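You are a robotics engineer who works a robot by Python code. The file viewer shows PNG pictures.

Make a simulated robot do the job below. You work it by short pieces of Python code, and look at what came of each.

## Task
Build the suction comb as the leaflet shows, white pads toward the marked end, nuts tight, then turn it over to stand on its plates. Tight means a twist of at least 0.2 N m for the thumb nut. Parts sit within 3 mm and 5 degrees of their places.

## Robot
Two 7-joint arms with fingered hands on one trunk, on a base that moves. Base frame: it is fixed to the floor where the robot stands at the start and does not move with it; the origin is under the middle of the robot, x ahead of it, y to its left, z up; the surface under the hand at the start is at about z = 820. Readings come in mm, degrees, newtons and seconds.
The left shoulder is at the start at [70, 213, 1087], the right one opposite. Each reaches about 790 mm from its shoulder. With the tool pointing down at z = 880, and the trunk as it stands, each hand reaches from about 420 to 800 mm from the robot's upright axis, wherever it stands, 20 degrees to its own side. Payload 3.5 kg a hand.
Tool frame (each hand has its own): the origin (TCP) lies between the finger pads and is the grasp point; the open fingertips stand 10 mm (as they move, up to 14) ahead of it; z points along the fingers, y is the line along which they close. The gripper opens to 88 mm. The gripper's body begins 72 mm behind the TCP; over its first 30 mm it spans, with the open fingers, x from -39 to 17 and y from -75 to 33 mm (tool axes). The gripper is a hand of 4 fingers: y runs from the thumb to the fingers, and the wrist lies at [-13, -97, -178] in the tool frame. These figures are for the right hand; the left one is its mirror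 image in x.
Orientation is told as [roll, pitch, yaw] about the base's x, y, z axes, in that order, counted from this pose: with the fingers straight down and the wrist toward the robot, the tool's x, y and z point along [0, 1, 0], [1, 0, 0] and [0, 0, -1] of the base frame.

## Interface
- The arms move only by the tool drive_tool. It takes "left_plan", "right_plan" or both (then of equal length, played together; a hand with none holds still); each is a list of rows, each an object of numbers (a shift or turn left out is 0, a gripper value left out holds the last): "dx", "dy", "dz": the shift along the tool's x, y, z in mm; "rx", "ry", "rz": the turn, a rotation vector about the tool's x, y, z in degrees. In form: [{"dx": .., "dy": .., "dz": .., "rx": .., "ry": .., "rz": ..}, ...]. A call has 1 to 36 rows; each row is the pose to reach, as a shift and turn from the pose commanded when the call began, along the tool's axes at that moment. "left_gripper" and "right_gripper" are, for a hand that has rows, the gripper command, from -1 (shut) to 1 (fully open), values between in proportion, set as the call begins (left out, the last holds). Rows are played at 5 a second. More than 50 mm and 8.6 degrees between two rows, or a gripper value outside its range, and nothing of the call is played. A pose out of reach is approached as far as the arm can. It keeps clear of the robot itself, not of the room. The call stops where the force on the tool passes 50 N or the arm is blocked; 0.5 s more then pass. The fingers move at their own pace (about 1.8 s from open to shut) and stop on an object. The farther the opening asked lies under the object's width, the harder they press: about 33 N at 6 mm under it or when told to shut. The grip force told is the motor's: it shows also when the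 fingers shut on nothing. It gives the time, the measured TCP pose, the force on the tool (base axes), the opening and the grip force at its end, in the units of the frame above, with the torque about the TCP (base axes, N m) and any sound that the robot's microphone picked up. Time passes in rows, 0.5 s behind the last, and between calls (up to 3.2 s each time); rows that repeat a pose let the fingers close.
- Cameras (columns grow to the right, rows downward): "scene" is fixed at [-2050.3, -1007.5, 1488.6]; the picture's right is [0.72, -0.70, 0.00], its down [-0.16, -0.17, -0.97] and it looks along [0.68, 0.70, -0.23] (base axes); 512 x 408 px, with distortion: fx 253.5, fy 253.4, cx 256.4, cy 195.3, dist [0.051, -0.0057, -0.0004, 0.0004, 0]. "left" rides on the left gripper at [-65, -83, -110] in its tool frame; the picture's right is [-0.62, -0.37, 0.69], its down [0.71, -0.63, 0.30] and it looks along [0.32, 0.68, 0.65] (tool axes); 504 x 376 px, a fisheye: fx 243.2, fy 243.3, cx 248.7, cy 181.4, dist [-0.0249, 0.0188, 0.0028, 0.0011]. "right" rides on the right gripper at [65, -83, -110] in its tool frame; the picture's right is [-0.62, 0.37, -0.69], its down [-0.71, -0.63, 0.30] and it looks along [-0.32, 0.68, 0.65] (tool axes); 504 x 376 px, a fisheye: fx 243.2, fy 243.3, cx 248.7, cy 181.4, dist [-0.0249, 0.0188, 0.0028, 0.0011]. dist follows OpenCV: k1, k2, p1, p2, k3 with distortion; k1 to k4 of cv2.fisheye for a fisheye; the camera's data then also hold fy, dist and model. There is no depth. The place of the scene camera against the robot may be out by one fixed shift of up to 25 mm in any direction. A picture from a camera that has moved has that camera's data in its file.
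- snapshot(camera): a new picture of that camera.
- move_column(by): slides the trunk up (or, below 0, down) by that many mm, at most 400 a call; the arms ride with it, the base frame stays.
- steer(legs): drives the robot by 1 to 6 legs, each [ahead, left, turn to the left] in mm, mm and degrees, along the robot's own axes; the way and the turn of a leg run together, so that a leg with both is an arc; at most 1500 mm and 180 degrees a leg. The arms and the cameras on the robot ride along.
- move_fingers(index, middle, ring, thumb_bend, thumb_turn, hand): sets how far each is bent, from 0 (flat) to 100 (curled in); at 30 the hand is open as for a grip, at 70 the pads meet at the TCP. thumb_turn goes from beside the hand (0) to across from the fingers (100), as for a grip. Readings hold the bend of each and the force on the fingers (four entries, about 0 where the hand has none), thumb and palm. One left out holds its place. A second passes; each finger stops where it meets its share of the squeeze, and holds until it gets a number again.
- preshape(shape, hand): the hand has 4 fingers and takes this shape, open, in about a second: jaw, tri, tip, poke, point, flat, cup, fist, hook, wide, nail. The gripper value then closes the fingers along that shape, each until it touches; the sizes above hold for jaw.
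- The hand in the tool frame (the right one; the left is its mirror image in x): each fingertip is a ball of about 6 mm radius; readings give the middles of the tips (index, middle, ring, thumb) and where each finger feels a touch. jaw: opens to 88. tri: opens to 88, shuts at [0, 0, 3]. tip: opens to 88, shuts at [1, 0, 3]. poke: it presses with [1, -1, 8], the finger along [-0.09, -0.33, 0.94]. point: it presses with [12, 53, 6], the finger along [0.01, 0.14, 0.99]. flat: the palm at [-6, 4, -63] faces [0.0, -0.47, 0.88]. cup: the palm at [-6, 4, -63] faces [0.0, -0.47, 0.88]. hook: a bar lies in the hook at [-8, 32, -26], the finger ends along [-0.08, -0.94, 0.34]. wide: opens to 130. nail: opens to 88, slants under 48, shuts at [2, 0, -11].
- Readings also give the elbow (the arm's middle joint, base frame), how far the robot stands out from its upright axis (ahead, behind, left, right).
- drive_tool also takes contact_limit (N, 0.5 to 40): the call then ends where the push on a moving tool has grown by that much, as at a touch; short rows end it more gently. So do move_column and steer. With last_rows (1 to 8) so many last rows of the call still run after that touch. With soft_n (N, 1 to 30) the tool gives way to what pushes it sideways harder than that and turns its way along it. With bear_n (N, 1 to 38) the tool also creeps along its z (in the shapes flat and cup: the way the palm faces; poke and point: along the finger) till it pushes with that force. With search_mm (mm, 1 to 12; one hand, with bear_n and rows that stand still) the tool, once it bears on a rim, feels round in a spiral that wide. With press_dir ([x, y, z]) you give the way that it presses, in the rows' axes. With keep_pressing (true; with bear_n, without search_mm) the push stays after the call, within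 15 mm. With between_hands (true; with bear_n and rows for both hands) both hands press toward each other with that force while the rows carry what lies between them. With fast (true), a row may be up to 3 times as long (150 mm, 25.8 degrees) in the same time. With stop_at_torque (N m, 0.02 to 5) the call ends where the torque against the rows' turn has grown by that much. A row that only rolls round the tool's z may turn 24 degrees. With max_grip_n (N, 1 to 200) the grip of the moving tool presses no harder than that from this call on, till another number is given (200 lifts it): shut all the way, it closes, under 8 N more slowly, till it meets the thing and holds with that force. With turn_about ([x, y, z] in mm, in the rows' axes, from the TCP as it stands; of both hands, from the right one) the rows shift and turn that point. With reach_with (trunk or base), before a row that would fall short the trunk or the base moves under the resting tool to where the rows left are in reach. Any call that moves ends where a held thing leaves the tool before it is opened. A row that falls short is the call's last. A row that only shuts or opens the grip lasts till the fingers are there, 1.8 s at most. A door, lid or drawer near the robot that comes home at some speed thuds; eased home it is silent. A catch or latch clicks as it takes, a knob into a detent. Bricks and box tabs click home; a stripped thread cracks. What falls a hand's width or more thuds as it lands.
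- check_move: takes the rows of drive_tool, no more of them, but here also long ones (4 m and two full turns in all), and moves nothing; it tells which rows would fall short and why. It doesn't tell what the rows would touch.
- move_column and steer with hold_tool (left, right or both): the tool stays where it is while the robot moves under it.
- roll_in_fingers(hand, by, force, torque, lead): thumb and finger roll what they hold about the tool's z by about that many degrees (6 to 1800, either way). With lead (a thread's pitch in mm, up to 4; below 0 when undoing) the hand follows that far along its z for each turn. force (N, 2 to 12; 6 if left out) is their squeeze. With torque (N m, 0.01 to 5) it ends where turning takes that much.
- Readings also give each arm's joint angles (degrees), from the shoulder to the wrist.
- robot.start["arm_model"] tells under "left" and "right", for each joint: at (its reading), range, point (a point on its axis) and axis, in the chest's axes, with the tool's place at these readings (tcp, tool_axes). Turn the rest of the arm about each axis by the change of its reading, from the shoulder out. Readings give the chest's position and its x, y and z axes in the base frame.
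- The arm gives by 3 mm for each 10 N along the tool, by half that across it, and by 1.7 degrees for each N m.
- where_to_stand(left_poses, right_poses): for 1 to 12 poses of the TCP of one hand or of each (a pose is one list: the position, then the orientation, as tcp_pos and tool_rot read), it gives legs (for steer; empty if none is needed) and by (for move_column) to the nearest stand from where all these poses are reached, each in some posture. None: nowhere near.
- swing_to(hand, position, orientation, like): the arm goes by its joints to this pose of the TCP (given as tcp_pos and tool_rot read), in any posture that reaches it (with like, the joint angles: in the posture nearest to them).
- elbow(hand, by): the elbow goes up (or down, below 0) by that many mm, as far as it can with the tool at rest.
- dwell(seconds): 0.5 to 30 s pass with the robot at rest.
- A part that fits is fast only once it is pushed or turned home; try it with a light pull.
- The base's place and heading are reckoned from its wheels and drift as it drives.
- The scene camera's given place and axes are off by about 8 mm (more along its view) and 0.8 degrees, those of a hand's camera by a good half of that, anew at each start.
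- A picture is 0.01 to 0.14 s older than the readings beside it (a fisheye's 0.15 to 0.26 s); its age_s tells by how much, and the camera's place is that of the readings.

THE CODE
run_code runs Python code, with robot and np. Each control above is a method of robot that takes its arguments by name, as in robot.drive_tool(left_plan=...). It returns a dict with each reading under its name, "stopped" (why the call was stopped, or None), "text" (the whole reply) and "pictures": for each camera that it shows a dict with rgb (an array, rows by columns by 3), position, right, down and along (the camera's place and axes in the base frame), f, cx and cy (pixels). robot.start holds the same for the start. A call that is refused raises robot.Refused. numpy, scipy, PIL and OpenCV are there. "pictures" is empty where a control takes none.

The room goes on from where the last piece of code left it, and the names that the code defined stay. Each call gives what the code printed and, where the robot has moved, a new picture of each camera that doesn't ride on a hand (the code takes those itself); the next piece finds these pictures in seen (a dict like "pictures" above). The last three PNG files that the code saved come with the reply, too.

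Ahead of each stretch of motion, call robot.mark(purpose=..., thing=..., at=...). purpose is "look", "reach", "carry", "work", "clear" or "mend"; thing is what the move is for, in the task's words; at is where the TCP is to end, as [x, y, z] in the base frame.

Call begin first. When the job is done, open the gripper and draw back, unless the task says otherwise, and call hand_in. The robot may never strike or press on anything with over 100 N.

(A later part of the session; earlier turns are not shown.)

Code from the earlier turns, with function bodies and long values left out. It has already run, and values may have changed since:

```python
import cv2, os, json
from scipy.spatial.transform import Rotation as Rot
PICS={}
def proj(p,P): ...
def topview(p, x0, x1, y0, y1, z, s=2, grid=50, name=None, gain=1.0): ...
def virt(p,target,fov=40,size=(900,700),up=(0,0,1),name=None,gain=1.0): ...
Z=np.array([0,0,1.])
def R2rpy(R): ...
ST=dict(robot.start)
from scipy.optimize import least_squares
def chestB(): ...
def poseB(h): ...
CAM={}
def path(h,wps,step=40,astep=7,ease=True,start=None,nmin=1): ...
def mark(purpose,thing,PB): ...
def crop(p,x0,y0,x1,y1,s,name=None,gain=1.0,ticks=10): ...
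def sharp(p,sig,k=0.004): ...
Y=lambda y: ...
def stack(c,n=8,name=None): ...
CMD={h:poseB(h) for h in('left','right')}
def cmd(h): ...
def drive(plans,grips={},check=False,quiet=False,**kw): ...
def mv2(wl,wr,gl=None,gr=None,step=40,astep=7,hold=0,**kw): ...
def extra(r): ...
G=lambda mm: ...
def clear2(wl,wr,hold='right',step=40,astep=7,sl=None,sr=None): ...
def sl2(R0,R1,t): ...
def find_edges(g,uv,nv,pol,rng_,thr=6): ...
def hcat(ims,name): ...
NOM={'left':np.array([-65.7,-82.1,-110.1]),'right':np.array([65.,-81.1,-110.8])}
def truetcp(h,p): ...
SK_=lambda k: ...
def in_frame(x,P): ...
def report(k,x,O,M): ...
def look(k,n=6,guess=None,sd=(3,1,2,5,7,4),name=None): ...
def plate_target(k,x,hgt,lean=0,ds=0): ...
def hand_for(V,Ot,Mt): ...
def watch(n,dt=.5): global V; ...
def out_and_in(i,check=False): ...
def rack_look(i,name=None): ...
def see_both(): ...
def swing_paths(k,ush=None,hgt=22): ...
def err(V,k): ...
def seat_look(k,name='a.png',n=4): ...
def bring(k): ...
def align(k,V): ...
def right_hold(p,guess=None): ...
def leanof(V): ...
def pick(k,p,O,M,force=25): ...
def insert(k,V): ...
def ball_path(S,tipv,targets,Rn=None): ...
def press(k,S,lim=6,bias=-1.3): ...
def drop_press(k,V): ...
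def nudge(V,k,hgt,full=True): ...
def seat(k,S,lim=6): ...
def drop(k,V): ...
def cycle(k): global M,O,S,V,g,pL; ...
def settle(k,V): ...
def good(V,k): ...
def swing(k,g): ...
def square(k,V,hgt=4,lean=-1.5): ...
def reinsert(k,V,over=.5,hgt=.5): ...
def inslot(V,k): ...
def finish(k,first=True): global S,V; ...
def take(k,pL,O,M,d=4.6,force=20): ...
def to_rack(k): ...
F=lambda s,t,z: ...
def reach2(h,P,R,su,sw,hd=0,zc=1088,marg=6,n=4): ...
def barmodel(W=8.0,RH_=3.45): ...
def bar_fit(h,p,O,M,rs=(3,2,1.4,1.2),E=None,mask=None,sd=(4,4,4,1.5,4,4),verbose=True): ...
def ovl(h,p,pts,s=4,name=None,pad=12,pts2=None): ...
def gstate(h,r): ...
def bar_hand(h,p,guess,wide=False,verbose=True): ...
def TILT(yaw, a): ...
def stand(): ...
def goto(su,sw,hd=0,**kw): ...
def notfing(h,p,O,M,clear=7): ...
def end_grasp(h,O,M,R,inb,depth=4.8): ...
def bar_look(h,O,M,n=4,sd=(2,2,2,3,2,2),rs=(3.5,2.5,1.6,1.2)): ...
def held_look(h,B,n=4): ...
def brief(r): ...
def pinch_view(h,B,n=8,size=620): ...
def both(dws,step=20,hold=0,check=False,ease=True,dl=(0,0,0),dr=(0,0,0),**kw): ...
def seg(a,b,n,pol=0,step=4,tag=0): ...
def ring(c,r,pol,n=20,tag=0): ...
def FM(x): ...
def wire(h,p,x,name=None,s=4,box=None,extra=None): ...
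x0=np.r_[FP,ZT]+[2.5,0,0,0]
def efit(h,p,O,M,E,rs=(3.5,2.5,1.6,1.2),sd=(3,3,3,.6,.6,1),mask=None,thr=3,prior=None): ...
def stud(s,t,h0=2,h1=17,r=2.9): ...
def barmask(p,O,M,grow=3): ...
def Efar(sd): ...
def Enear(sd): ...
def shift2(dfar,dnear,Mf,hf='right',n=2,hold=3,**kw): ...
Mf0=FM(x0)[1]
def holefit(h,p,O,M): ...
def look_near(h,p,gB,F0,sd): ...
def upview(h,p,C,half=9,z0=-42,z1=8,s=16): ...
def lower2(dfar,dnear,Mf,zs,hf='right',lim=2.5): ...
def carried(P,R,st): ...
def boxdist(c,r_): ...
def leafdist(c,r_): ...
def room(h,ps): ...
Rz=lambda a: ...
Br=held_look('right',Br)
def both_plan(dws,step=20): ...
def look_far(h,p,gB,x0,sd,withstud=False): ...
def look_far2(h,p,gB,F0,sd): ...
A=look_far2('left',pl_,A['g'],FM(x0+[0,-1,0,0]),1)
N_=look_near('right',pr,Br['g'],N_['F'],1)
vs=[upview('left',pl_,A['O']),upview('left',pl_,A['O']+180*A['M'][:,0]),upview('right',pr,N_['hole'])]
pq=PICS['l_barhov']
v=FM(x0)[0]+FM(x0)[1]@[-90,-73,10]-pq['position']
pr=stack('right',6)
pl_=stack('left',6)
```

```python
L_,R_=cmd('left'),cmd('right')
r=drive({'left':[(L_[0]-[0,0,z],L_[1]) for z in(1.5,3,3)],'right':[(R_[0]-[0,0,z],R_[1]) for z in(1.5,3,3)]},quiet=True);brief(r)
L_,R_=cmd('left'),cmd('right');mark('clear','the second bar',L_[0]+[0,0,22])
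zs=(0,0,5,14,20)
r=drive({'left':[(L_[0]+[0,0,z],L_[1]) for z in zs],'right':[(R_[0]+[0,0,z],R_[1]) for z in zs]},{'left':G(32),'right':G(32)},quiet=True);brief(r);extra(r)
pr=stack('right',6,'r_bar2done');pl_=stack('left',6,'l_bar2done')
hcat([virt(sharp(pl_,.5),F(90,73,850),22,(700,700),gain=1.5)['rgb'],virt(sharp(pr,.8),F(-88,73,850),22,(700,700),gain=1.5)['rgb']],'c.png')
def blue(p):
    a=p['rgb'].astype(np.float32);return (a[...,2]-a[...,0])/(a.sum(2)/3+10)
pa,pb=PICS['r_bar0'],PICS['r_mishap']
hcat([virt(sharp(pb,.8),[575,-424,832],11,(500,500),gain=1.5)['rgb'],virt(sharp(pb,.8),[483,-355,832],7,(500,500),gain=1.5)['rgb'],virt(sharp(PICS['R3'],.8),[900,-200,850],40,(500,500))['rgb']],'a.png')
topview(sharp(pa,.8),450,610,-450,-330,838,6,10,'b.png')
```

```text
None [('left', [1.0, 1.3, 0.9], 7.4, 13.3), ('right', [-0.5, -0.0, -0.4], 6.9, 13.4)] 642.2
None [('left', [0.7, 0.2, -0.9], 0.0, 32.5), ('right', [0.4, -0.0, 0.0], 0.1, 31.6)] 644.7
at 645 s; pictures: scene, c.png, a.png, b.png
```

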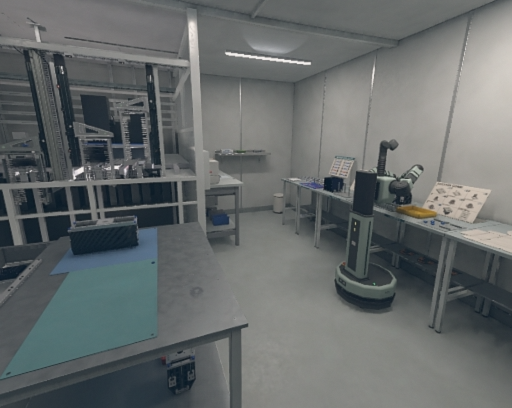

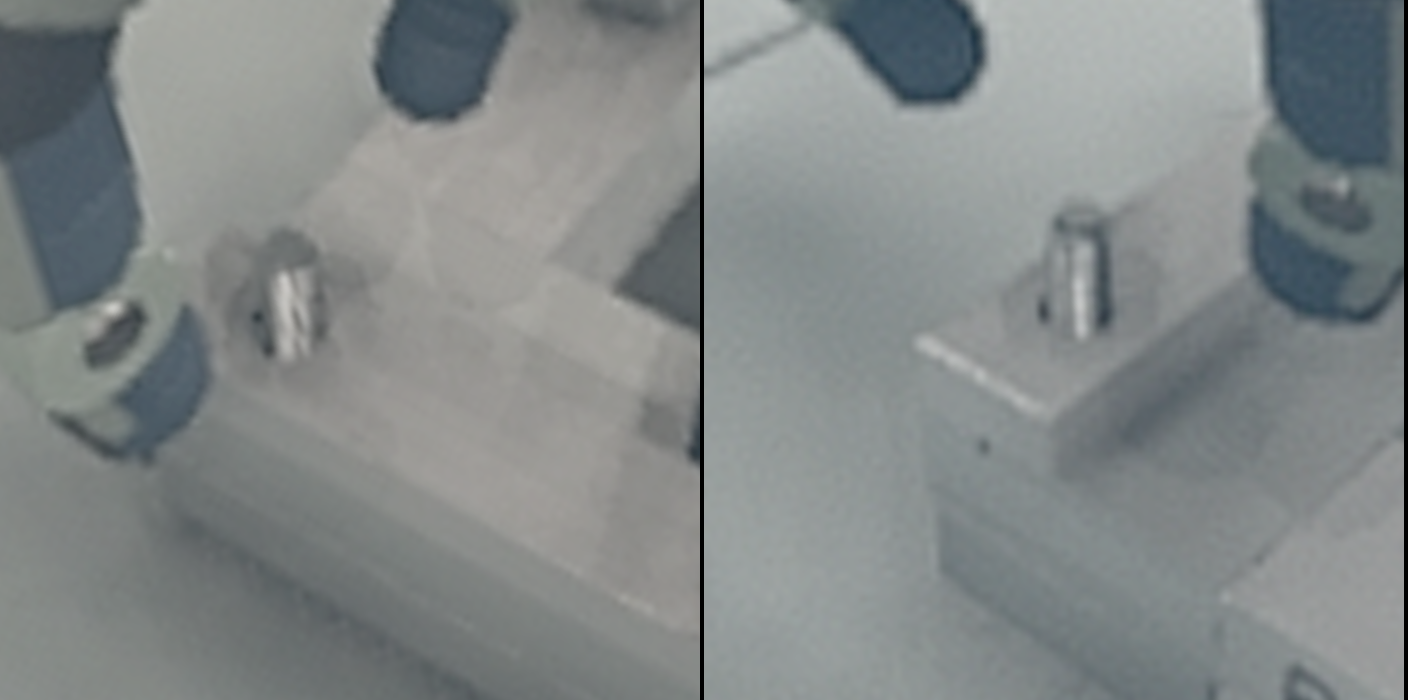

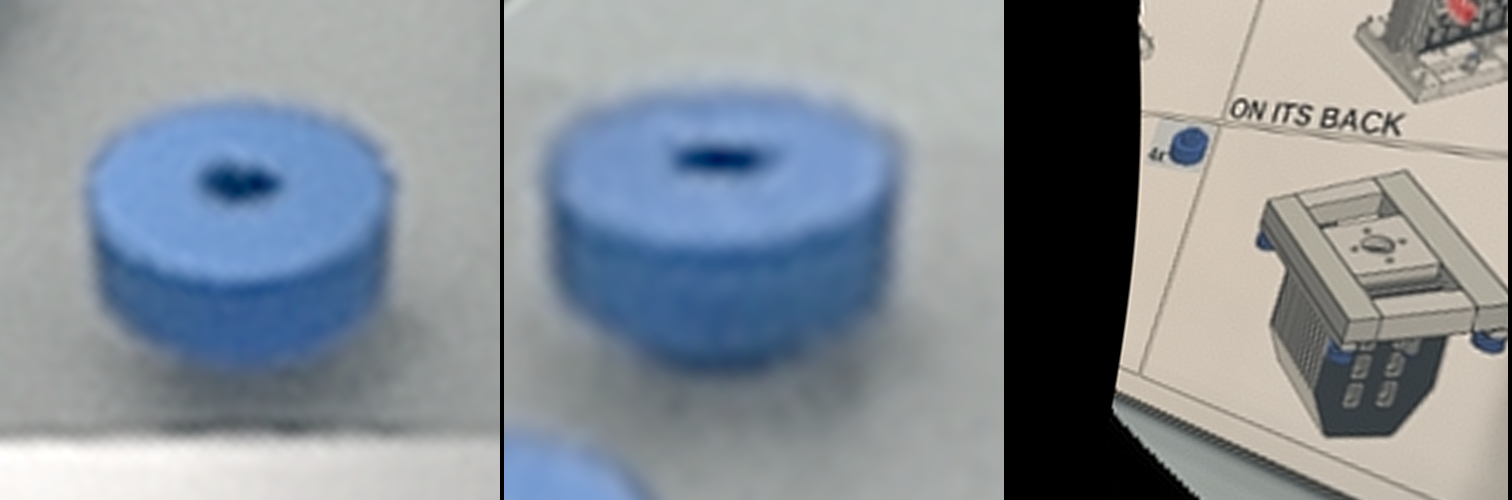

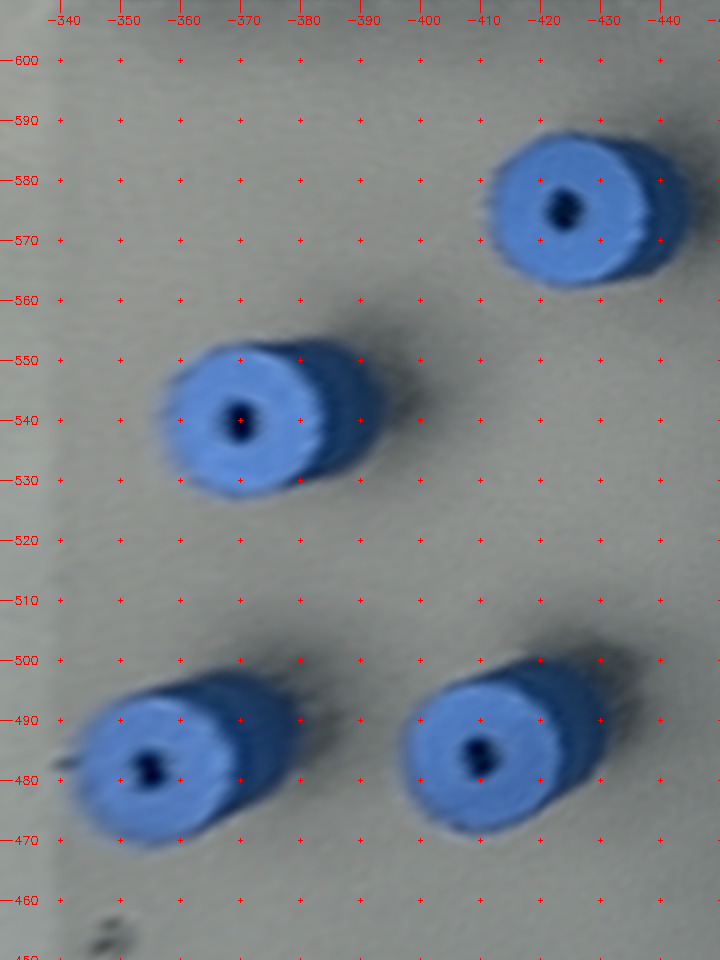

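```python
hcat([topview(sharp(PICS[n],.7),400,1080,150,650,820,1.1,50) for n in('R14','R15','L2')],'a.png')
hcat([virt(sharp(PICS['r_bar2done'],.8),[720,400,870],80,(800,600))['rgb'],virt(sharp(PICS['R11'],.8),[650,400,870],70,(800,600))['rgb']],'b.png')
```

```text
at 645 s; pictures: a.png, b.png
```

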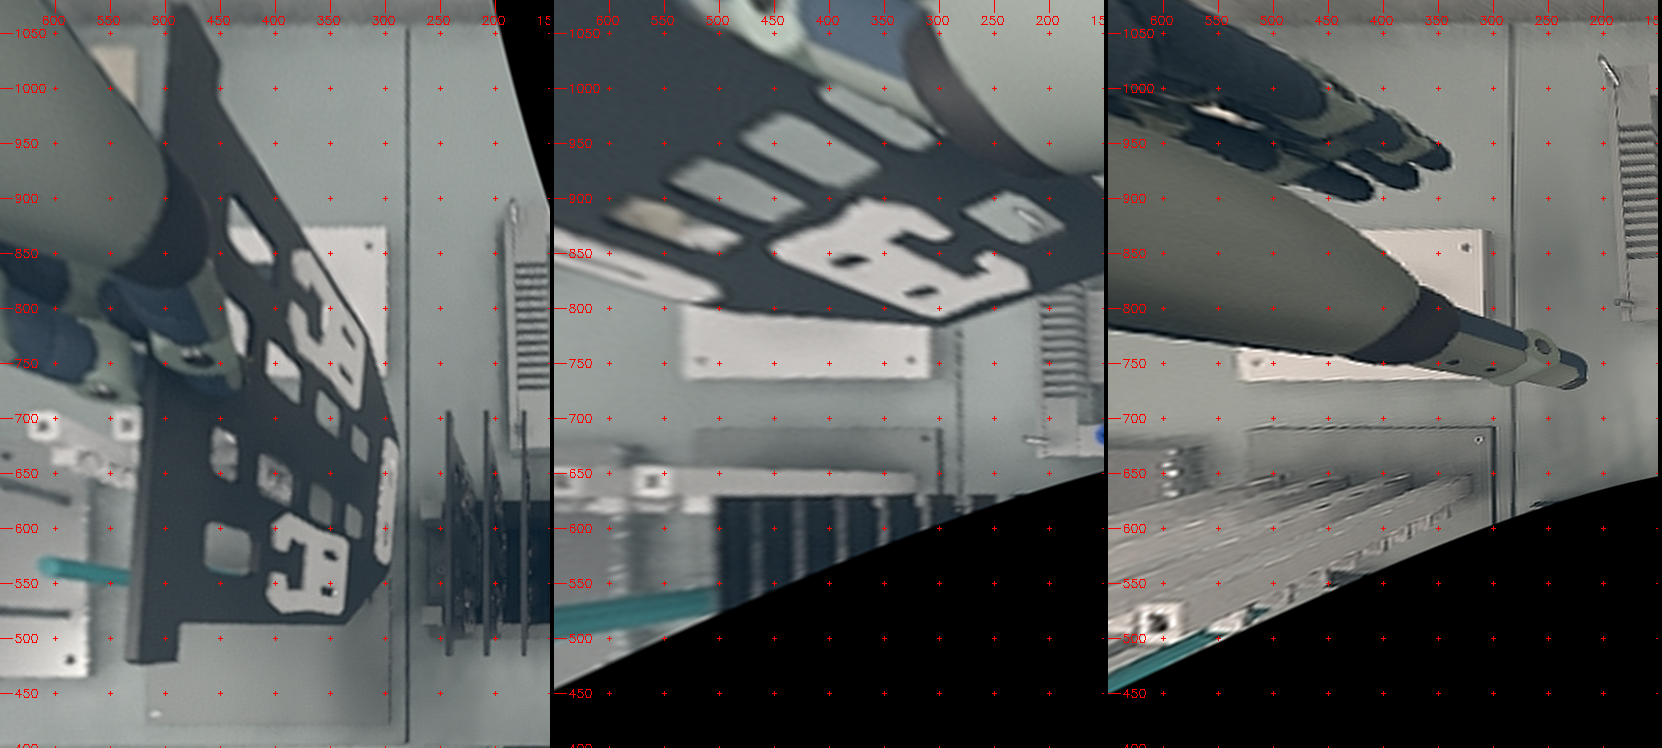

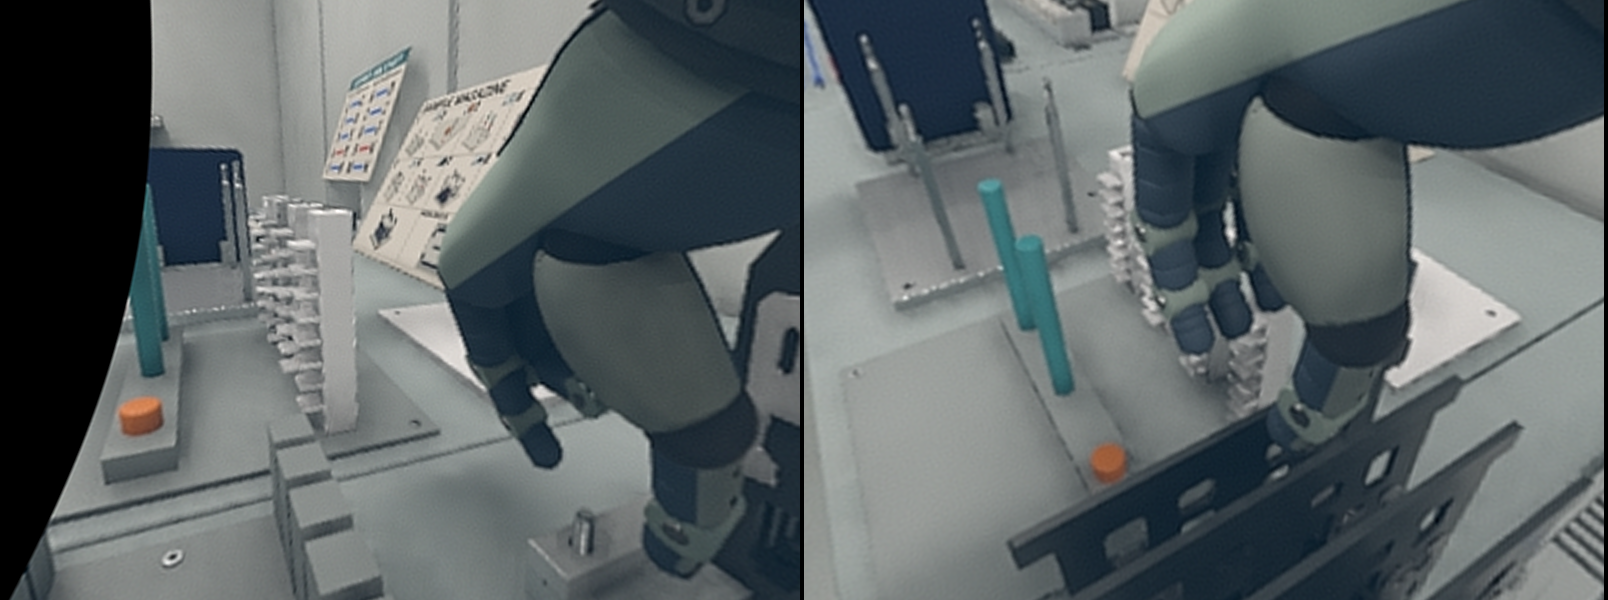

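```python
NUT=[np.array(x,float) for x in([575,-424,838],[540,-370,838],[484,-410,838],[482,-355,838])]
c=chestB()[0];print(c)
for y in(45,60,75,90): print(y,[round(reach2('right',P_,Y(y),c[0],c[1],0,c[2])[1]) for P_ in(NUT[0],NUT[0]+[0,0,60],F(90,-73,872),F(90,-73,900))])
L_,R_=cmd('left'),cmd('right');YN=75
wr=[(R_[0]+[-12,-4,32],R_[1]),(np.array([645,60,935.]),sl2(R_[1],Y(YN),.4)),(np.array([595,-300,935.]),Y(YN)),(NUT[0]+[0,10,55],Y(YN)),(NUT[0]+[0,0,32],Y(YN))]
wl=[(L_[0]+[0,14,45],L_[1]),(np.array([845,245,975.]),L_[1]),(np.array([760,255,1035.]),Y(-70))]
n=max(len(path(h,w,40,7,start=CMD[h])) for h,w in(('left',wl),('right',wr)))
for h,w in(('left',wl),('right',wr)): print(room(h,path(h,w,40,7,True,CMD[h],n))[0])
print(clear2(wl,wr,None)[0],mv2(wl,wr,check=True))
```

```text
[ 264.73309464  -25.12446221 1093.9       ]
45 [0, 0, 0, 0]
60 [0, 0, 0, 0]
75 [0, 0, 0, 0]
90 [0, 0, 0, 0]
[20 20 20 21 22 26 30 37 45 54 56 60 65 71 77 82 88 92 94]
[ 18  23  30  38  44  53  72 100 129 158 194 230 267 304 339 375 410 428 432]
every row is in reach
[100 119 150 177 194 216 244 277 312 349 380 413 447 482 518 554 592 613 620] True
at 645 s; pictures: scene
```

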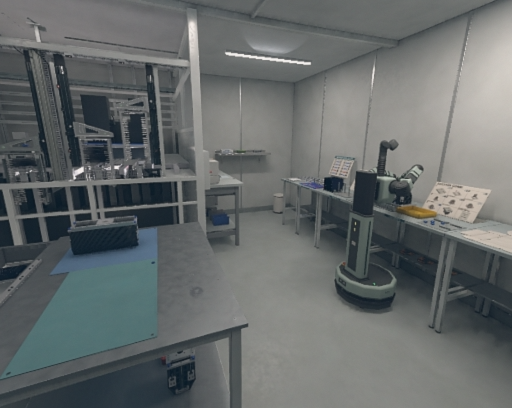

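```python
mark('reach','the first thumb nut',NUT[0])
r=mv2(wl,wr,gr=G(38),hold=2,quiet=True);brief(r)
def bluepic(p,h):
    q=dict(p);a=sharp(p,.65 if h=='right' else .35,.02)['rgb'].astype(np.float32);q['g']=a[...,2];q['b']=np.clip((a[...,2]-a[...,0])*1.6,-30,200);return q
RN=12.7
def nut_fit(h,p,O,M=np.eye(3),sd=(3,3,2,.5,.5,.01),held=False,verbose=True):
    """O: centre of the nut's top. Uses the hole (blue channel) and the outline (blueness)"""
    q=bluepic(p,h);O0,M0=np.array(O,float),M.copy();x=np.zeros(6);mvd=lambda x:(O0+M0@x[:3],M0@Rot.from_rotvec(np.radians(x[3:])).as_matrix())
    c=(p['position']-O0)@M0;az=np.arctan2(c[1],c[0]);E=[]
    for a in np.radians(np.arange(0,360,15)): E.append((2.95,a,0,1,0))
    for a in np.radians(np.arange(85,276,7)): E.append((RN,az+a,0,-1,1))
    for a in np.radians(np.arange(-70,71,7)): E.append((RN,az+a,0,-1,2))
    E=np.array(E);Q=np.c_[E[:,0]*np.cos(E[:,1]),E[:,0]*np.sin(E[:,1]),E[:,2]];Nn=np.c_[np.cos(E[:,1]),np.sin(E[:,1]),0*E[:,0]];T_=np.cross(Z,Nn)
    vis=np.ones(len(E),bool)
    if held:
        P,R=truetcp(h,p);a_=np.degrees(np.arctan2(Nn@M0.T@R[:,0]*(1 if h=='right' else -1),Nn@M0.T@R[:,1]));vis=(E[:,4]==0)|((a_>30)&(a_<128))|((a_<-28)&(a_>-75))
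    for rg_ in(5,3,2,1.4):
        O,M=mvd(x);P_=Q@M.T+O;uv=proj(p,P_);tv=proj(p,P_+.2*T_@M.T)-uv;nv=np.stack([tv[:,1],-tv[:,0]],1);nv/=np.linalg.norm(nv,axis=1)[:,None];nv*=np.sign(((proj(p,P_+.2*Nn@M.T)-uv)*nv).sum(1))[:,None]
        t,ok,b=find_edges(q['g'],uv,nv,E[:,3],min(rg_,3.5),4);t2,ok2,b2=find_edges(q['b'],uv,nv,E[:,3],rg_,6);far=E[:,4]==1;t[far]=t2[far];ok[far]=ok2[far];ok&=vis;tg=uv+t[:,None]*nv
        def f(y):
            o,m=mvd(y);return np.r_[((proj(p,Q[ok]@m.T+o)-tg[ok])*nv[ok]).sum(1)/.3,y/np.array(sd)]
        so=least_squares(f,x,loss='cauchy',f_scale=1.5);x=so.x
    O,M=mvd(x);res=so.fun[:-6]*.3
    if verbose: print('nut',O.round(1),'tilt',np.degrees(M[:2,2]).round(1),{int(j):(int((E[ok,4]==j).sum()),round(float(np.median(res[E[ok,4]==j])),2)) for j in np.unique(E[ok,4])})
    return O,M,Q[ok]@M.T+O
def nut_find(h,p,C,z=838):
    s=4;im=topview(sharp(p,.7),C[0]-26,C[0]+26,C[1]-26,C[1]+26,z,s,0).astype(np.float32);b=im[...,2];yy,xx=np.mgrid[-56:57,-56:57];rr=np.hypot(yy,xx)/s
    K=((rr>4)&(rr<12.3))/((rr>4)&(rr<12.3)).sum()-(rr<2.5)/(rr<2.5).sum()*.7;sc=cv2.filter2D(np.clip(im[...,2]-im[...,0],0,None)+b*.5,-1,K.astype(np.float32))[56:-56,56:-56];i,j=np.unravel_index(sc.argmax(),sc.shape)
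    return np.array([C[0]+26-(i+56)/s,C[1]+26-(j+56)/s,z])
p=stack('right',6);On,Mn,pts=nut_fit('right',p,nut_find('right',p,NUT[0]));ovl('right',p,pts,12,'a.png',pad=22)
```

```text
None [('left', [0.1, -0.5, 0.3], 0.0, 32.5), ('right', [0.4, 0.9, 0.2], 0.0, 36.8)] 649.8
nut [ 579.5 -423.3  838.8] tilt [-0.9 -0. ] {0: (24, -0.06), 1: (24, 0.07), 2: (18, -0.08)}
at 650 s; pictures: scene, a.png
```

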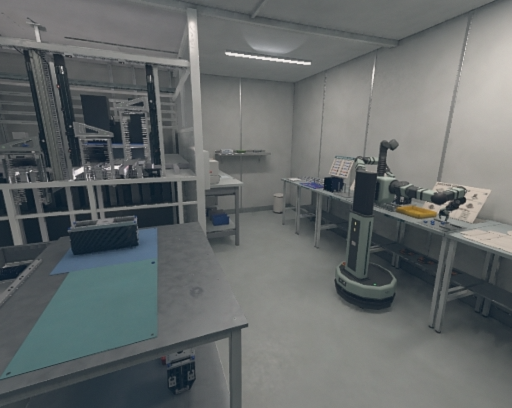

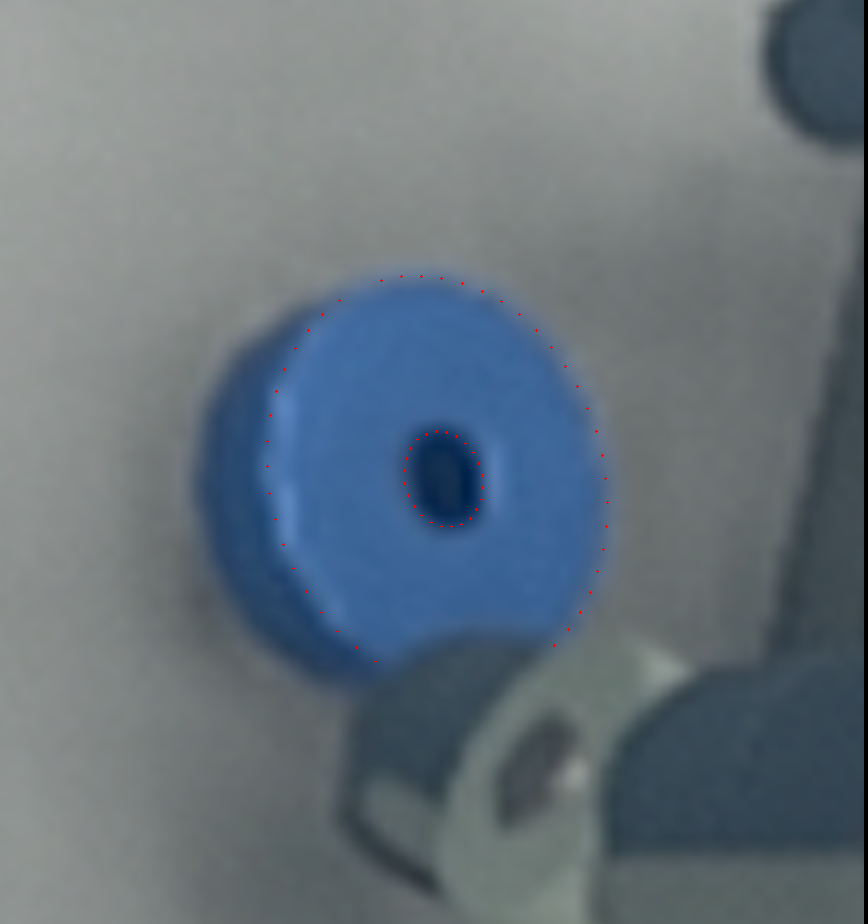

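```python
import inspect
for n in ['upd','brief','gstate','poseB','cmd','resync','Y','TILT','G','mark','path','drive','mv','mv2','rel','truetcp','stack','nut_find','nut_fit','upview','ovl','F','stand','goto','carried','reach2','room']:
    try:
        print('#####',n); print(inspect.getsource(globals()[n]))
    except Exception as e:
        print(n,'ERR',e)
```

```text
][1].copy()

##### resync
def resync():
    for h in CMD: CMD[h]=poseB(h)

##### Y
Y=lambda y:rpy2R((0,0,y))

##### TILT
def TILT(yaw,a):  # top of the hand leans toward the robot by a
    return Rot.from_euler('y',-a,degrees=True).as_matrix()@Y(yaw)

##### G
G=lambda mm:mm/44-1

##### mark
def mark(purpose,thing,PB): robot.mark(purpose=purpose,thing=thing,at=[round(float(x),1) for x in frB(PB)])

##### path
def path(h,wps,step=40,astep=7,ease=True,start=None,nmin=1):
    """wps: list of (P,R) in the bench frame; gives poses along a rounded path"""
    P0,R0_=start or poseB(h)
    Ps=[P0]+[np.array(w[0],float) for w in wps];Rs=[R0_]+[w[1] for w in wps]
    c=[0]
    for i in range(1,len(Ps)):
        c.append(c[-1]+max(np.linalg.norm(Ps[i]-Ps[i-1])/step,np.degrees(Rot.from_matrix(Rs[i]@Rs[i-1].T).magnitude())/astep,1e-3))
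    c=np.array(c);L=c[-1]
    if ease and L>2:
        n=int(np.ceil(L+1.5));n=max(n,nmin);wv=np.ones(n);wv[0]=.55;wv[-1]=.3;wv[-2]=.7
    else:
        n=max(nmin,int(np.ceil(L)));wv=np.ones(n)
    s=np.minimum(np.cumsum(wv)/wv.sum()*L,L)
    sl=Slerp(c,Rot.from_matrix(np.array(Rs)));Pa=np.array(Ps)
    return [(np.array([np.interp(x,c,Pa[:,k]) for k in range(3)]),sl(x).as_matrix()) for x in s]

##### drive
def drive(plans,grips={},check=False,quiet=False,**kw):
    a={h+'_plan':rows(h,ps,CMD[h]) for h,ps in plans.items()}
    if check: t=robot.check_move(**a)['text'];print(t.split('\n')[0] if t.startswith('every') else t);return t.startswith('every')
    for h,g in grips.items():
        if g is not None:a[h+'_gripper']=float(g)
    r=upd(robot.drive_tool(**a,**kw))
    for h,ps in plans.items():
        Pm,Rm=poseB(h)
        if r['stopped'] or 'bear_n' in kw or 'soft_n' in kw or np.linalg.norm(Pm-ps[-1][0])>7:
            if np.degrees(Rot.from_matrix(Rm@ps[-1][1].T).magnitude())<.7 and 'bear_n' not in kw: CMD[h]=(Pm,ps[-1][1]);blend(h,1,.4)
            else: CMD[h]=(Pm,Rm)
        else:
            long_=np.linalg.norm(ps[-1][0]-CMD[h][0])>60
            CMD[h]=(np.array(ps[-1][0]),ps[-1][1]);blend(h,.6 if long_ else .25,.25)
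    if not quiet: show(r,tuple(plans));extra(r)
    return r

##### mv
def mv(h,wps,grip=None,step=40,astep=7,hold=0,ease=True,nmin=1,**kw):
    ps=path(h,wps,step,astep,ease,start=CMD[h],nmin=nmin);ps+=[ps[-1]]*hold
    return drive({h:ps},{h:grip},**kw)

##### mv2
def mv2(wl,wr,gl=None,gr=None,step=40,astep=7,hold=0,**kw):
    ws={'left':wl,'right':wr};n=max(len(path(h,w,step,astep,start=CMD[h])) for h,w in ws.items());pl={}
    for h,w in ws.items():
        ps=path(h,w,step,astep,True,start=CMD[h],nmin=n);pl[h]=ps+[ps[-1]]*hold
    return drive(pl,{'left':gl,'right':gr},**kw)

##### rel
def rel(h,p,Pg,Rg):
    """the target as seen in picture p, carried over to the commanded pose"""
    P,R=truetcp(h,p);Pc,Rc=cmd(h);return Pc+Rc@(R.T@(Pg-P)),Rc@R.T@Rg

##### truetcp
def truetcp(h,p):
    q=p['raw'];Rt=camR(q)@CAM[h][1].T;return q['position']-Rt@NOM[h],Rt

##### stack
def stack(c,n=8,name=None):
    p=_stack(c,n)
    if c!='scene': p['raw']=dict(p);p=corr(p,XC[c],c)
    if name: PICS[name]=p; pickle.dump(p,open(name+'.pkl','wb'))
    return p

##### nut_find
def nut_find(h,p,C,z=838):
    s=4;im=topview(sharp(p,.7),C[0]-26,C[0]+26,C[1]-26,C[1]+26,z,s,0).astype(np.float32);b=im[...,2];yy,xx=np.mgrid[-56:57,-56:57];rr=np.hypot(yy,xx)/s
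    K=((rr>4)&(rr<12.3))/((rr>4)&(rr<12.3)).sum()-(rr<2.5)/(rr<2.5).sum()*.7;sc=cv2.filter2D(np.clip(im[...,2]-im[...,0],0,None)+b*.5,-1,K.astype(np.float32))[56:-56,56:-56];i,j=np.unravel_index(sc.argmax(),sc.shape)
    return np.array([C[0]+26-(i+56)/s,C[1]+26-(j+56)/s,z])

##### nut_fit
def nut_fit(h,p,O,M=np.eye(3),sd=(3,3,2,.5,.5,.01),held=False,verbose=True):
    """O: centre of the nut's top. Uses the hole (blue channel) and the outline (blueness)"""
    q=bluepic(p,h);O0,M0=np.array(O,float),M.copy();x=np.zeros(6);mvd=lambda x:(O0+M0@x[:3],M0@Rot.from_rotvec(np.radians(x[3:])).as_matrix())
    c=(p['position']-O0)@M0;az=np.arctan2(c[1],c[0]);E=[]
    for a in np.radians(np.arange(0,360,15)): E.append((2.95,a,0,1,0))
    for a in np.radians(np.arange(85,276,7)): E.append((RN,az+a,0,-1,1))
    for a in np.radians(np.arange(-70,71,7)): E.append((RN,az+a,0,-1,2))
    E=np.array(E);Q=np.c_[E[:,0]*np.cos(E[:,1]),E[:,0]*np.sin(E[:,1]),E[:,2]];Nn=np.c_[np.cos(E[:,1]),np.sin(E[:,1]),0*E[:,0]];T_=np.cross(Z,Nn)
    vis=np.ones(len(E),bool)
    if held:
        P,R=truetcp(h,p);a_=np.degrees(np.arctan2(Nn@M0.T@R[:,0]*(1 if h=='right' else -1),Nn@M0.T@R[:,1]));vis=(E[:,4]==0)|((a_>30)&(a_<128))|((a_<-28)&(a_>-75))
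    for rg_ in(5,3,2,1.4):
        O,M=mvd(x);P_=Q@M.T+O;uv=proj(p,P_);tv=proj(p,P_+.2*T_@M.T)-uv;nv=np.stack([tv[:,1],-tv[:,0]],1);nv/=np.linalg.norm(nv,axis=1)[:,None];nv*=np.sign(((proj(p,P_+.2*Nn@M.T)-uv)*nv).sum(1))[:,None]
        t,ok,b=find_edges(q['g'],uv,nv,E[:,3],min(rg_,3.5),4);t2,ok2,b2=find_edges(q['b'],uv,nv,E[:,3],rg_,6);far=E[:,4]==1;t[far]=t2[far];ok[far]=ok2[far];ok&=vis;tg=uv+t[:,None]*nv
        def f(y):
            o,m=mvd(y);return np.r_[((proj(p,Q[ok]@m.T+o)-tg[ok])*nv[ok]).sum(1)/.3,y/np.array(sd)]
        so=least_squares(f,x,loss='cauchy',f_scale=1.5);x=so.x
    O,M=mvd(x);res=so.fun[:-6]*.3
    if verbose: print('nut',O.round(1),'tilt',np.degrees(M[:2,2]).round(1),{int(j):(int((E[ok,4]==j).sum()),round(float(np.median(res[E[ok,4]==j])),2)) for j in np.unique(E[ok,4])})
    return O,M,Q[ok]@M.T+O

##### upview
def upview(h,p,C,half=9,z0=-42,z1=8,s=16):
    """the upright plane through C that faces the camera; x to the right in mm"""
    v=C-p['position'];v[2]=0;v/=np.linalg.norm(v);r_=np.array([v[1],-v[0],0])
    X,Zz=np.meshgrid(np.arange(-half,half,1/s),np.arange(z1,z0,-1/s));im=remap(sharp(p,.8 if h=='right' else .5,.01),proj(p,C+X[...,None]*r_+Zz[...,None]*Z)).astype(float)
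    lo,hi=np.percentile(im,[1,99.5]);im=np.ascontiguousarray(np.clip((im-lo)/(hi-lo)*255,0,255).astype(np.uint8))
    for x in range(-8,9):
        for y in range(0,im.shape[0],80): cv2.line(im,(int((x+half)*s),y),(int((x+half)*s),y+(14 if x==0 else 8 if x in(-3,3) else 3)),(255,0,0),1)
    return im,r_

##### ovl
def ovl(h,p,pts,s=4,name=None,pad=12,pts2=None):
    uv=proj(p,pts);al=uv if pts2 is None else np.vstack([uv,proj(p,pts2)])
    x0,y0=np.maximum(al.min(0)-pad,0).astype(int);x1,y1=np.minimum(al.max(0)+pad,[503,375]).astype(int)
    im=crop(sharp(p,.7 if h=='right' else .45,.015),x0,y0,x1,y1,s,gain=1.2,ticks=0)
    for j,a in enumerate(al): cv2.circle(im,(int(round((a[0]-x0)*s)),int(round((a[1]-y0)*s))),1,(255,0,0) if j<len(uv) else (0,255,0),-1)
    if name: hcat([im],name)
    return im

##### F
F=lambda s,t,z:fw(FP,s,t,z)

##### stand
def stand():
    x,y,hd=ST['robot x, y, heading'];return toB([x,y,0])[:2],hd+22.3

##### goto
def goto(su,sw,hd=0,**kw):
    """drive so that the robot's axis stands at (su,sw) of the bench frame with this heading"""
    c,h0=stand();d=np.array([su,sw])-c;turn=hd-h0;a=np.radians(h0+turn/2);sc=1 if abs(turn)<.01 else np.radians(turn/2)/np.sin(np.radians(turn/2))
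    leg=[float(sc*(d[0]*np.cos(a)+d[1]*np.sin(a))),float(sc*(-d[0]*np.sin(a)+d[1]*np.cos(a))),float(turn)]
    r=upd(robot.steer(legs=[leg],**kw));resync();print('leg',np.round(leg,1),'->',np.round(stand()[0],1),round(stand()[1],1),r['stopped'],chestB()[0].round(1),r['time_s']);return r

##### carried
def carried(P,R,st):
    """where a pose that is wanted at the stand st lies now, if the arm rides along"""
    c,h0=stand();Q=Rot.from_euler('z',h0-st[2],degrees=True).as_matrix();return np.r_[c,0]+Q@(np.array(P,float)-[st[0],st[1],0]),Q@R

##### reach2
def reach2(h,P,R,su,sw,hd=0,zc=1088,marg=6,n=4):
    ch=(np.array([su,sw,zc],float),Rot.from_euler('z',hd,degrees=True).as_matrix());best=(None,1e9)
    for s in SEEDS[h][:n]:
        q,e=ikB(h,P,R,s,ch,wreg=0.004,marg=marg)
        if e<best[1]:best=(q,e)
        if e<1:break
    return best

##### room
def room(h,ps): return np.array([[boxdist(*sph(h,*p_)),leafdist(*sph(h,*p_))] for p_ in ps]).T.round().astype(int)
at 650 s; pictures: none, as the robot has not moved
```

```python
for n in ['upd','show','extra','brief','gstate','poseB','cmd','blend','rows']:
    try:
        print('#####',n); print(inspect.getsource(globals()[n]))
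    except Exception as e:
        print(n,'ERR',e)
print(poseB('right')[0],R2rpy(poseB('right')[1]),CMD['right'][0],truetcp('right',p)[0],On,YN)
p=stack('right',8,'nut1_hover')
O_,M_,pts=nut_fit('right',p,On)
hcat([crop(p['rgb'],0,0,503,375,2,ticks=0)],'a.png')
ovl('right',p,pts,8,'b.png',30)
print(ST.keys())
```

```text
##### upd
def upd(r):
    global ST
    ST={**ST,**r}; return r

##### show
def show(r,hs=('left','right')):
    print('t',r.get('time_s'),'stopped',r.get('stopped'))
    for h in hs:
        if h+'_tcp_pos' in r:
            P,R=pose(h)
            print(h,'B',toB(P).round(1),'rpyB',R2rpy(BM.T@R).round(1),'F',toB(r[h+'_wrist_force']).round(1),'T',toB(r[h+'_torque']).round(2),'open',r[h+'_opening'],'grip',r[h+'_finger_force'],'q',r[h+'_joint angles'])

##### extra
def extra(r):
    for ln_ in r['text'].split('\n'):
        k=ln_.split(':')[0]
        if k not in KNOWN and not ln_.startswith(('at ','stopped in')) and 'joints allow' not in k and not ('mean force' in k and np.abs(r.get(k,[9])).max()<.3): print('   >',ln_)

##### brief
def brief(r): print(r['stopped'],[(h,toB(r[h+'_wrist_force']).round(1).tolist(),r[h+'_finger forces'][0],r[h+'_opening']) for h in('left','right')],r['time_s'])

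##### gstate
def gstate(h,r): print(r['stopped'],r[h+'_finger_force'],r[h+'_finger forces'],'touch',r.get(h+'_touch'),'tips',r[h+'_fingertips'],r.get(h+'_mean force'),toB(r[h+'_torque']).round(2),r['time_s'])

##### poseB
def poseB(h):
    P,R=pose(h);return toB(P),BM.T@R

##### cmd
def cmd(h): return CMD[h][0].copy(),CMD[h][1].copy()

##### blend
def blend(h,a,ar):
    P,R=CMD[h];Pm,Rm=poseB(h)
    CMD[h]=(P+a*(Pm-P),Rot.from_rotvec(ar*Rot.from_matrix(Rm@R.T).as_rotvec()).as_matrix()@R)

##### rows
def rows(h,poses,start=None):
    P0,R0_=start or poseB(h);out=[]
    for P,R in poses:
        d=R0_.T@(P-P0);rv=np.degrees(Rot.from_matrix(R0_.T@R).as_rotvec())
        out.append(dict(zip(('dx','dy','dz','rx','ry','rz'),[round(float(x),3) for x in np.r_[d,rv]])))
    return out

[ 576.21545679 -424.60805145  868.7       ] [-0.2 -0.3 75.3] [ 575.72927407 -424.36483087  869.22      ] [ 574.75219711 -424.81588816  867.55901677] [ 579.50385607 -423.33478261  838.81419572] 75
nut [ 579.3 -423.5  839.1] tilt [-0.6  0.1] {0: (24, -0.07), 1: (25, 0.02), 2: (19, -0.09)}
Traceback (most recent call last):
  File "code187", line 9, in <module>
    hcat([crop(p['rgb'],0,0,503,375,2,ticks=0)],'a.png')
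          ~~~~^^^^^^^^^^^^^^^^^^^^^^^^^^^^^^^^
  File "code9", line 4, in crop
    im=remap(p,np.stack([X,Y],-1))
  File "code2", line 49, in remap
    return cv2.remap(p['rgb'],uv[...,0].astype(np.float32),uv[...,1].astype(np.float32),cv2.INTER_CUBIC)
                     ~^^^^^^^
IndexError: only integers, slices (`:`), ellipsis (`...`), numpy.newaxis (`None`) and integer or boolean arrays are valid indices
at 650 s; pictures: none, as the robot has not moved
```

```python
hcat([crop(p,0,0,503,375,2,ticks=0)],'a.png')
ovl('right',p,pts,8,'b.png',30)
print(list(ST.keys()))
print(ST['right_fingertips'],ST['right_opening'])
print(NOM,CAM)
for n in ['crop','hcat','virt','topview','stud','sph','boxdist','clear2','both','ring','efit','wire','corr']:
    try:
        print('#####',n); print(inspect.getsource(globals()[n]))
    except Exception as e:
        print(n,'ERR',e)
```

```text
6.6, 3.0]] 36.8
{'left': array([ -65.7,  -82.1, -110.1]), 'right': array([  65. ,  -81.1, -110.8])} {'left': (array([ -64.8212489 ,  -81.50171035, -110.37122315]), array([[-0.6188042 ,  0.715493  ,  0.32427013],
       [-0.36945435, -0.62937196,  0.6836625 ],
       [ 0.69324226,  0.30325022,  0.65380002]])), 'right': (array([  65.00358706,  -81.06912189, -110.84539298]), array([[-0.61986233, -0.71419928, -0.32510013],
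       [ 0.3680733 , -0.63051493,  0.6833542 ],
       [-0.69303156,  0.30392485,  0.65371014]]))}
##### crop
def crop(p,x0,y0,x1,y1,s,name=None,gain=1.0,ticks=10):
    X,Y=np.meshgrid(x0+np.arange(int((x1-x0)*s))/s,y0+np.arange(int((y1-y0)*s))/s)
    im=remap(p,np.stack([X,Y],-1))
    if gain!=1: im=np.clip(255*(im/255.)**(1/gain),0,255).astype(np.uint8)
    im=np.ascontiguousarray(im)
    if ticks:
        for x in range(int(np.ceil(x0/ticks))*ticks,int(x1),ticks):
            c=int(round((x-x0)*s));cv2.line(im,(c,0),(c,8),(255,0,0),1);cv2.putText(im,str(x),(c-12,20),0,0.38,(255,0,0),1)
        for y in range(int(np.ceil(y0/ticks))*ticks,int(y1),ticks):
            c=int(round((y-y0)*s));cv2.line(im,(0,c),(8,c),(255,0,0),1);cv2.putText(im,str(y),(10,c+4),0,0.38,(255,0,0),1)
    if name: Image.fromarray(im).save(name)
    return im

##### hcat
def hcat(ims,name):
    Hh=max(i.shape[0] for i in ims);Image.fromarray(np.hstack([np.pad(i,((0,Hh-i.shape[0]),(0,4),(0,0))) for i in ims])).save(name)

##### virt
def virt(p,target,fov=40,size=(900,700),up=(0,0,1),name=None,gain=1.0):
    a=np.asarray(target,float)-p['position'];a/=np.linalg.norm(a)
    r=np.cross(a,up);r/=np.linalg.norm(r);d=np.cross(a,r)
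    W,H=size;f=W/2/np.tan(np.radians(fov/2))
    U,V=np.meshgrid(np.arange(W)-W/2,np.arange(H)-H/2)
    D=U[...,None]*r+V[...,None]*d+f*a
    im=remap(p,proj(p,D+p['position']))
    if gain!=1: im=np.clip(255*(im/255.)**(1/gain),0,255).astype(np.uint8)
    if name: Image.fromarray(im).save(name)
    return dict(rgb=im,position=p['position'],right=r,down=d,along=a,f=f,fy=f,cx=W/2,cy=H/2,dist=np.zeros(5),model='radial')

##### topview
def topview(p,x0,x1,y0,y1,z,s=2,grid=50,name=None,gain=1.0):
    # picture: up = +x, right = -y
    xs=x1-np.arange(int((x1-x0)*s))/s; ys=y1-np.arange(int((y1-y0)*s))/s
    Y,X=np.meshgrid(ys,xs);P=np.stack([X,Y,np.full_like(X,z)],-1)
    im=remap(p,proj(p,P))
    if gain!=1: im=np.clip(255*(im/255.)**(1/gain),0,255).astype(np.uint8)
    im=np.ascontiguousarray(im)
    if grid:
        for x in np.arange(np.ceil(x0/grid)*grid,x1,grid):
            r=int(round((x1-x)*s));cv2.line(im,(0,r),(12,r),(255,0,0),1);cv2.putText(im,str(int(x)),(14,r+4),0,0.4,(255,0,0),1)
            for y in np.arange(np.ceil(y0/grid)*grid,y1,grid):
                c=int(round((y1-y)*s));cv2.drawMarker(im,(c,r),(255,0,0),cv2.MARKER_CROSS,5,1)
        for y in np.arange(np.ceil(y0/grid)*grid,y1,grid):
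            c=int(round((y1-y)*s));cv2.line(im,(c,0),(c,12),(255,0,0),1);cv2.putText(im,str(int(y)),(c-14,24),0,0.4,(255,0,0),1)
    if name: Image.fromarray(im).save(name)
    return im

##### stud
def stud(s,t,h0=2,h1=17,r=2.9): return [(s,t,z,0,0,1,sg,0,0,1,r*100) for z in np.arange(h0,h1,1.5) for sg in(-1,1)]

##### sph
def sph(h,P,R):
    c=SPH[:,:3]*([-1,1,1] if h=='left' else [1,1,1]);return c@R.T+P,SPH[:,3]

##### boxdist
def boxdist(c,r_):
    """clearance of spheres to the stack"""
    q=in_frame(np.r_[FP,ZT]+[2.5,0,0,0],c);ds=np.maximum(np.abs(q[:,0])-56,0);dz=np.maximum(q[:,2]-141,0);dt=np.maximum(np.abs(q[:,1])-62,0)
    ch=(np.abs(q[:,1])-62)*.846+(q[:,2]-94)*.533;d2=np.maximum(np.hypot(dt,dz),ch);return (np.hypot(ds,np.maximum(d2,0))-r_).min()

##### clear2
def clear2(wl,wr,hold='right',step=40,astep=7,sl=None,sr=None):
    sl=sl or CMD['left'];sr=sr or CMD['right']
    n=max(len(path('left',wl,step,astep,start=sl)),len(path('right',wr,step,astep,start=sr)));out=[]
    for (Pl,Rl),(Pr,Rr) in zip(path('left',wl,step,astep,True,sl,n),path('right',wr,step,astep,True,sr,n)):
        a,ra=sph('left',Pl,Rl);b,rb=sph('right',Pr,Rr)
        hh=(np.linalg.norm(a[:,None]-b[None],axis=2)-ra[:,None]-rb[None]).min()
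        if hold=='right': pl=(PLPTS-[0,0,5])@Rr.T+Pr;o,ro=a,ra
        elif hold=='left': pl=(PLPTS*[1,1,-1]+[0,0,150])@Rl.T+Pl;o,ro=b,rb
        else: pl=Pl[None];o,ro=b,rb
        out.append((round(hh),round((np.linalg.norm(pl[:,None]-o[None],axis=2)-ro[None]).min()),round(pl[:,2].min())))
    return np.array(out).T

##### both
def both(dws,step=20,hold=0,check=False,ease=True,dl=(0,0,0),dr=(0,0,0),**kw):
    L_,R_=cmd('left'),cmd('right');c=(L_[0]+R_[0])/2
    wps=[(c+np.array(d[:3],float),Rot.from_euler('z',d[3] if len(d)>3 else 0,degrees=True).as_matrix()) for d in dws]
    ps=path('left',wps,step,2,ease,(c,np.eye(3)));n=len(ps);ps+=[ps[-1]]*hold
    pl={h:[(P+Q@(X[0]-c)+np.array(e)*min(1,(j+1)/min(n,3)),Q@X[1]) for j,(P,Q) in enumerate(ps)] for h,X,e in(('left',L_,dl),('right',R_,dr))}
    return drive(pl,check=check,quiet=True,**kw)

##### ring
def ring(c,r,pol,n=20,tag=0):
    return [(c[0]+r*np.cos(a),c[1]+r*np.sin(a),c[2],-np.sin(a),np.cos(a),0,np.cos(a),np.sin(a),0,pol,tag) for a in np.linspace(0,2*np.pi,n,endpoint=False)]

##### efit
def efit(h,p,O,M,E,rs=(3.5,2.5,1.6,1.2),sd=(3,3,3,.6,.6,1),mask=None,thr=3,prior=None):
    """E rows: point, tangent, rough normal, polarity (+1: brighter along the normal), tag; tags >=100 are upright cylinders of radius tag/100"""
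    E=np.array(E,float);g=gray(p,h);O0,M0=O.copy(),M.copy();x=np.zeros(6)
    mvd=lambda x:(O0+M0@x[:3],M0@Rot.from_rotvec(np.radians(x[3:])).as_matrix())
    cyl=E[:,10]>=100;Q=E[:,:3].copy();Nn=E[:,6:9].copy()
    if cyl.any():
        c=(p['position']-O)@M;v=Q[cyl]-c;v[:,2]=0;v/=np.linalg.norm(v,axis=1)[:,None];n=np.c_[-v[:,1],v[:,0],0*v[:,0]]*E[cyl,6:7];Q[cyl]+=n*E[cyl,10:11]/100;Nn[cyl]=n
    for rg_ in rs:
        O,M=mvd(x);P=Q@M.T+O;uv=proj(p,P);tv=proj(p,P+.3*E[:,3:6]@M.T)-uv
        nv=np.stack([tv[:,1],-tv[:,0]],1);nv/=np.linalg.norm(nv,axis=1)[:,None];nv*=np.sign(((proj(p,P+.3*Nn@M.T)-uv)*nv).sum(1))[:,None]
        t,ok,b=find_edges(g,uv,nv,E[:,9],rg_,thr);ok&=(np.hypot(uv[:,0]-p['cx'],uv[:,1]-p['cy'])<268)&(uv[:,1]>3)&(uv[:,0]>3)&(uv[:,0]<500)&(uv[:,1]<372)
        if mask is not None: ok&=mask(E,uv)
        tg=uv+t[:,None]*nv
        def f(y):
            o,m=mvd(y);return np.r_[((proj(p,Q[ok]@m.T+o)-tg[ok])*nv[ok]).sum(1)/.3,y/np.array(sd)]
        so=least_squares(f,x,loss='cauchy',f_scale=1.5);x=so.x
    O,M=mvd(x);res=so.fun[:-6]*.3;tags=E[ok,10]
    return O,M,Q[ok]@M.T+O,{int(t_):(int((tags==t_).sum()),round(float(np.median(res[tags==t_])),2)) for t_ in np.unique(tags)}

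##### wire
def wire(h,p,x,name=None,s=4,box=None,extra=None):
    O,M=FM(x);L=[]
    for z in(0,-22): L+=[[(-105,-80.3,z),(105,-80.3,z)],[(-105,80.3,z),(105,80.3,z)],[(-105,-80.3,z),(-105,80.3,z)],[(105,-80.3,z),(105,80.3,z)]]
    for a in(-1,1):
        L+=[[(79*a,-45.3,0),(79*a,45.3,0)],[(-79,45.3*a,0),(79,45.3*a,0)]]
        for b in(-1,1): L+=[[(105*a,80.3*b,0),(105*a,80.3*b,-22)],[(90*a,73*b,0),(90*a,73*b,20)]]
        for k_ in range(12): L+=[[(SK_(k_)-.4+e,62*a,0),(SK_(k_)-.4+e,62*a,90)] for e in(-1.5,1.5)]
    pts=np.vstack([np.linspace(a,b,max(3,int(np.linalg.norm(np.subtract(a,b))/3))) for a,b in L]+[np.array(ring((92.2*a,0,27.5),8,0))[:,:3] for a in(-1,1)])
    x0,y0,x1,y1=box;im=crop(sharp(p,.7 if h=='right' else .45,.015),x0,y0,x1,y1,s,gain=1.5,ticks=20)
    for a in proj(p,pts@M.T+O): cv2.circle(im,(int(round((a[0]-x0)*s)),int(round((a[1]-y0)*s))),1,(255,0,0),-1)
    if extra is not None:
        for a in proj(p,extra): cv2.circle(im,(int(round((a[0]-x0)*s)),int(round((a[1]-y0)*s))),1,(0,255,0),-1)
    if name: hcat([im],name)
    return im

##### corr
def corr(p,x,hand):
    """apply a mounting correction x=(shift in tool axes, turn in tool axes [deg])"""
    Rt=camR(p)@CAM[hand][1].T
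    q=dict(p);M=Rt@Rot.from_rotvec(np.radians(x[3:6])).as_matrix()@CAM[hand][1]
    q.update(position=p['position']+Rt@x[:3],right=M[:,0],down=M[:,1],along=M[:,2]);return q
at 650 s; pictures: a.png, b.png
```

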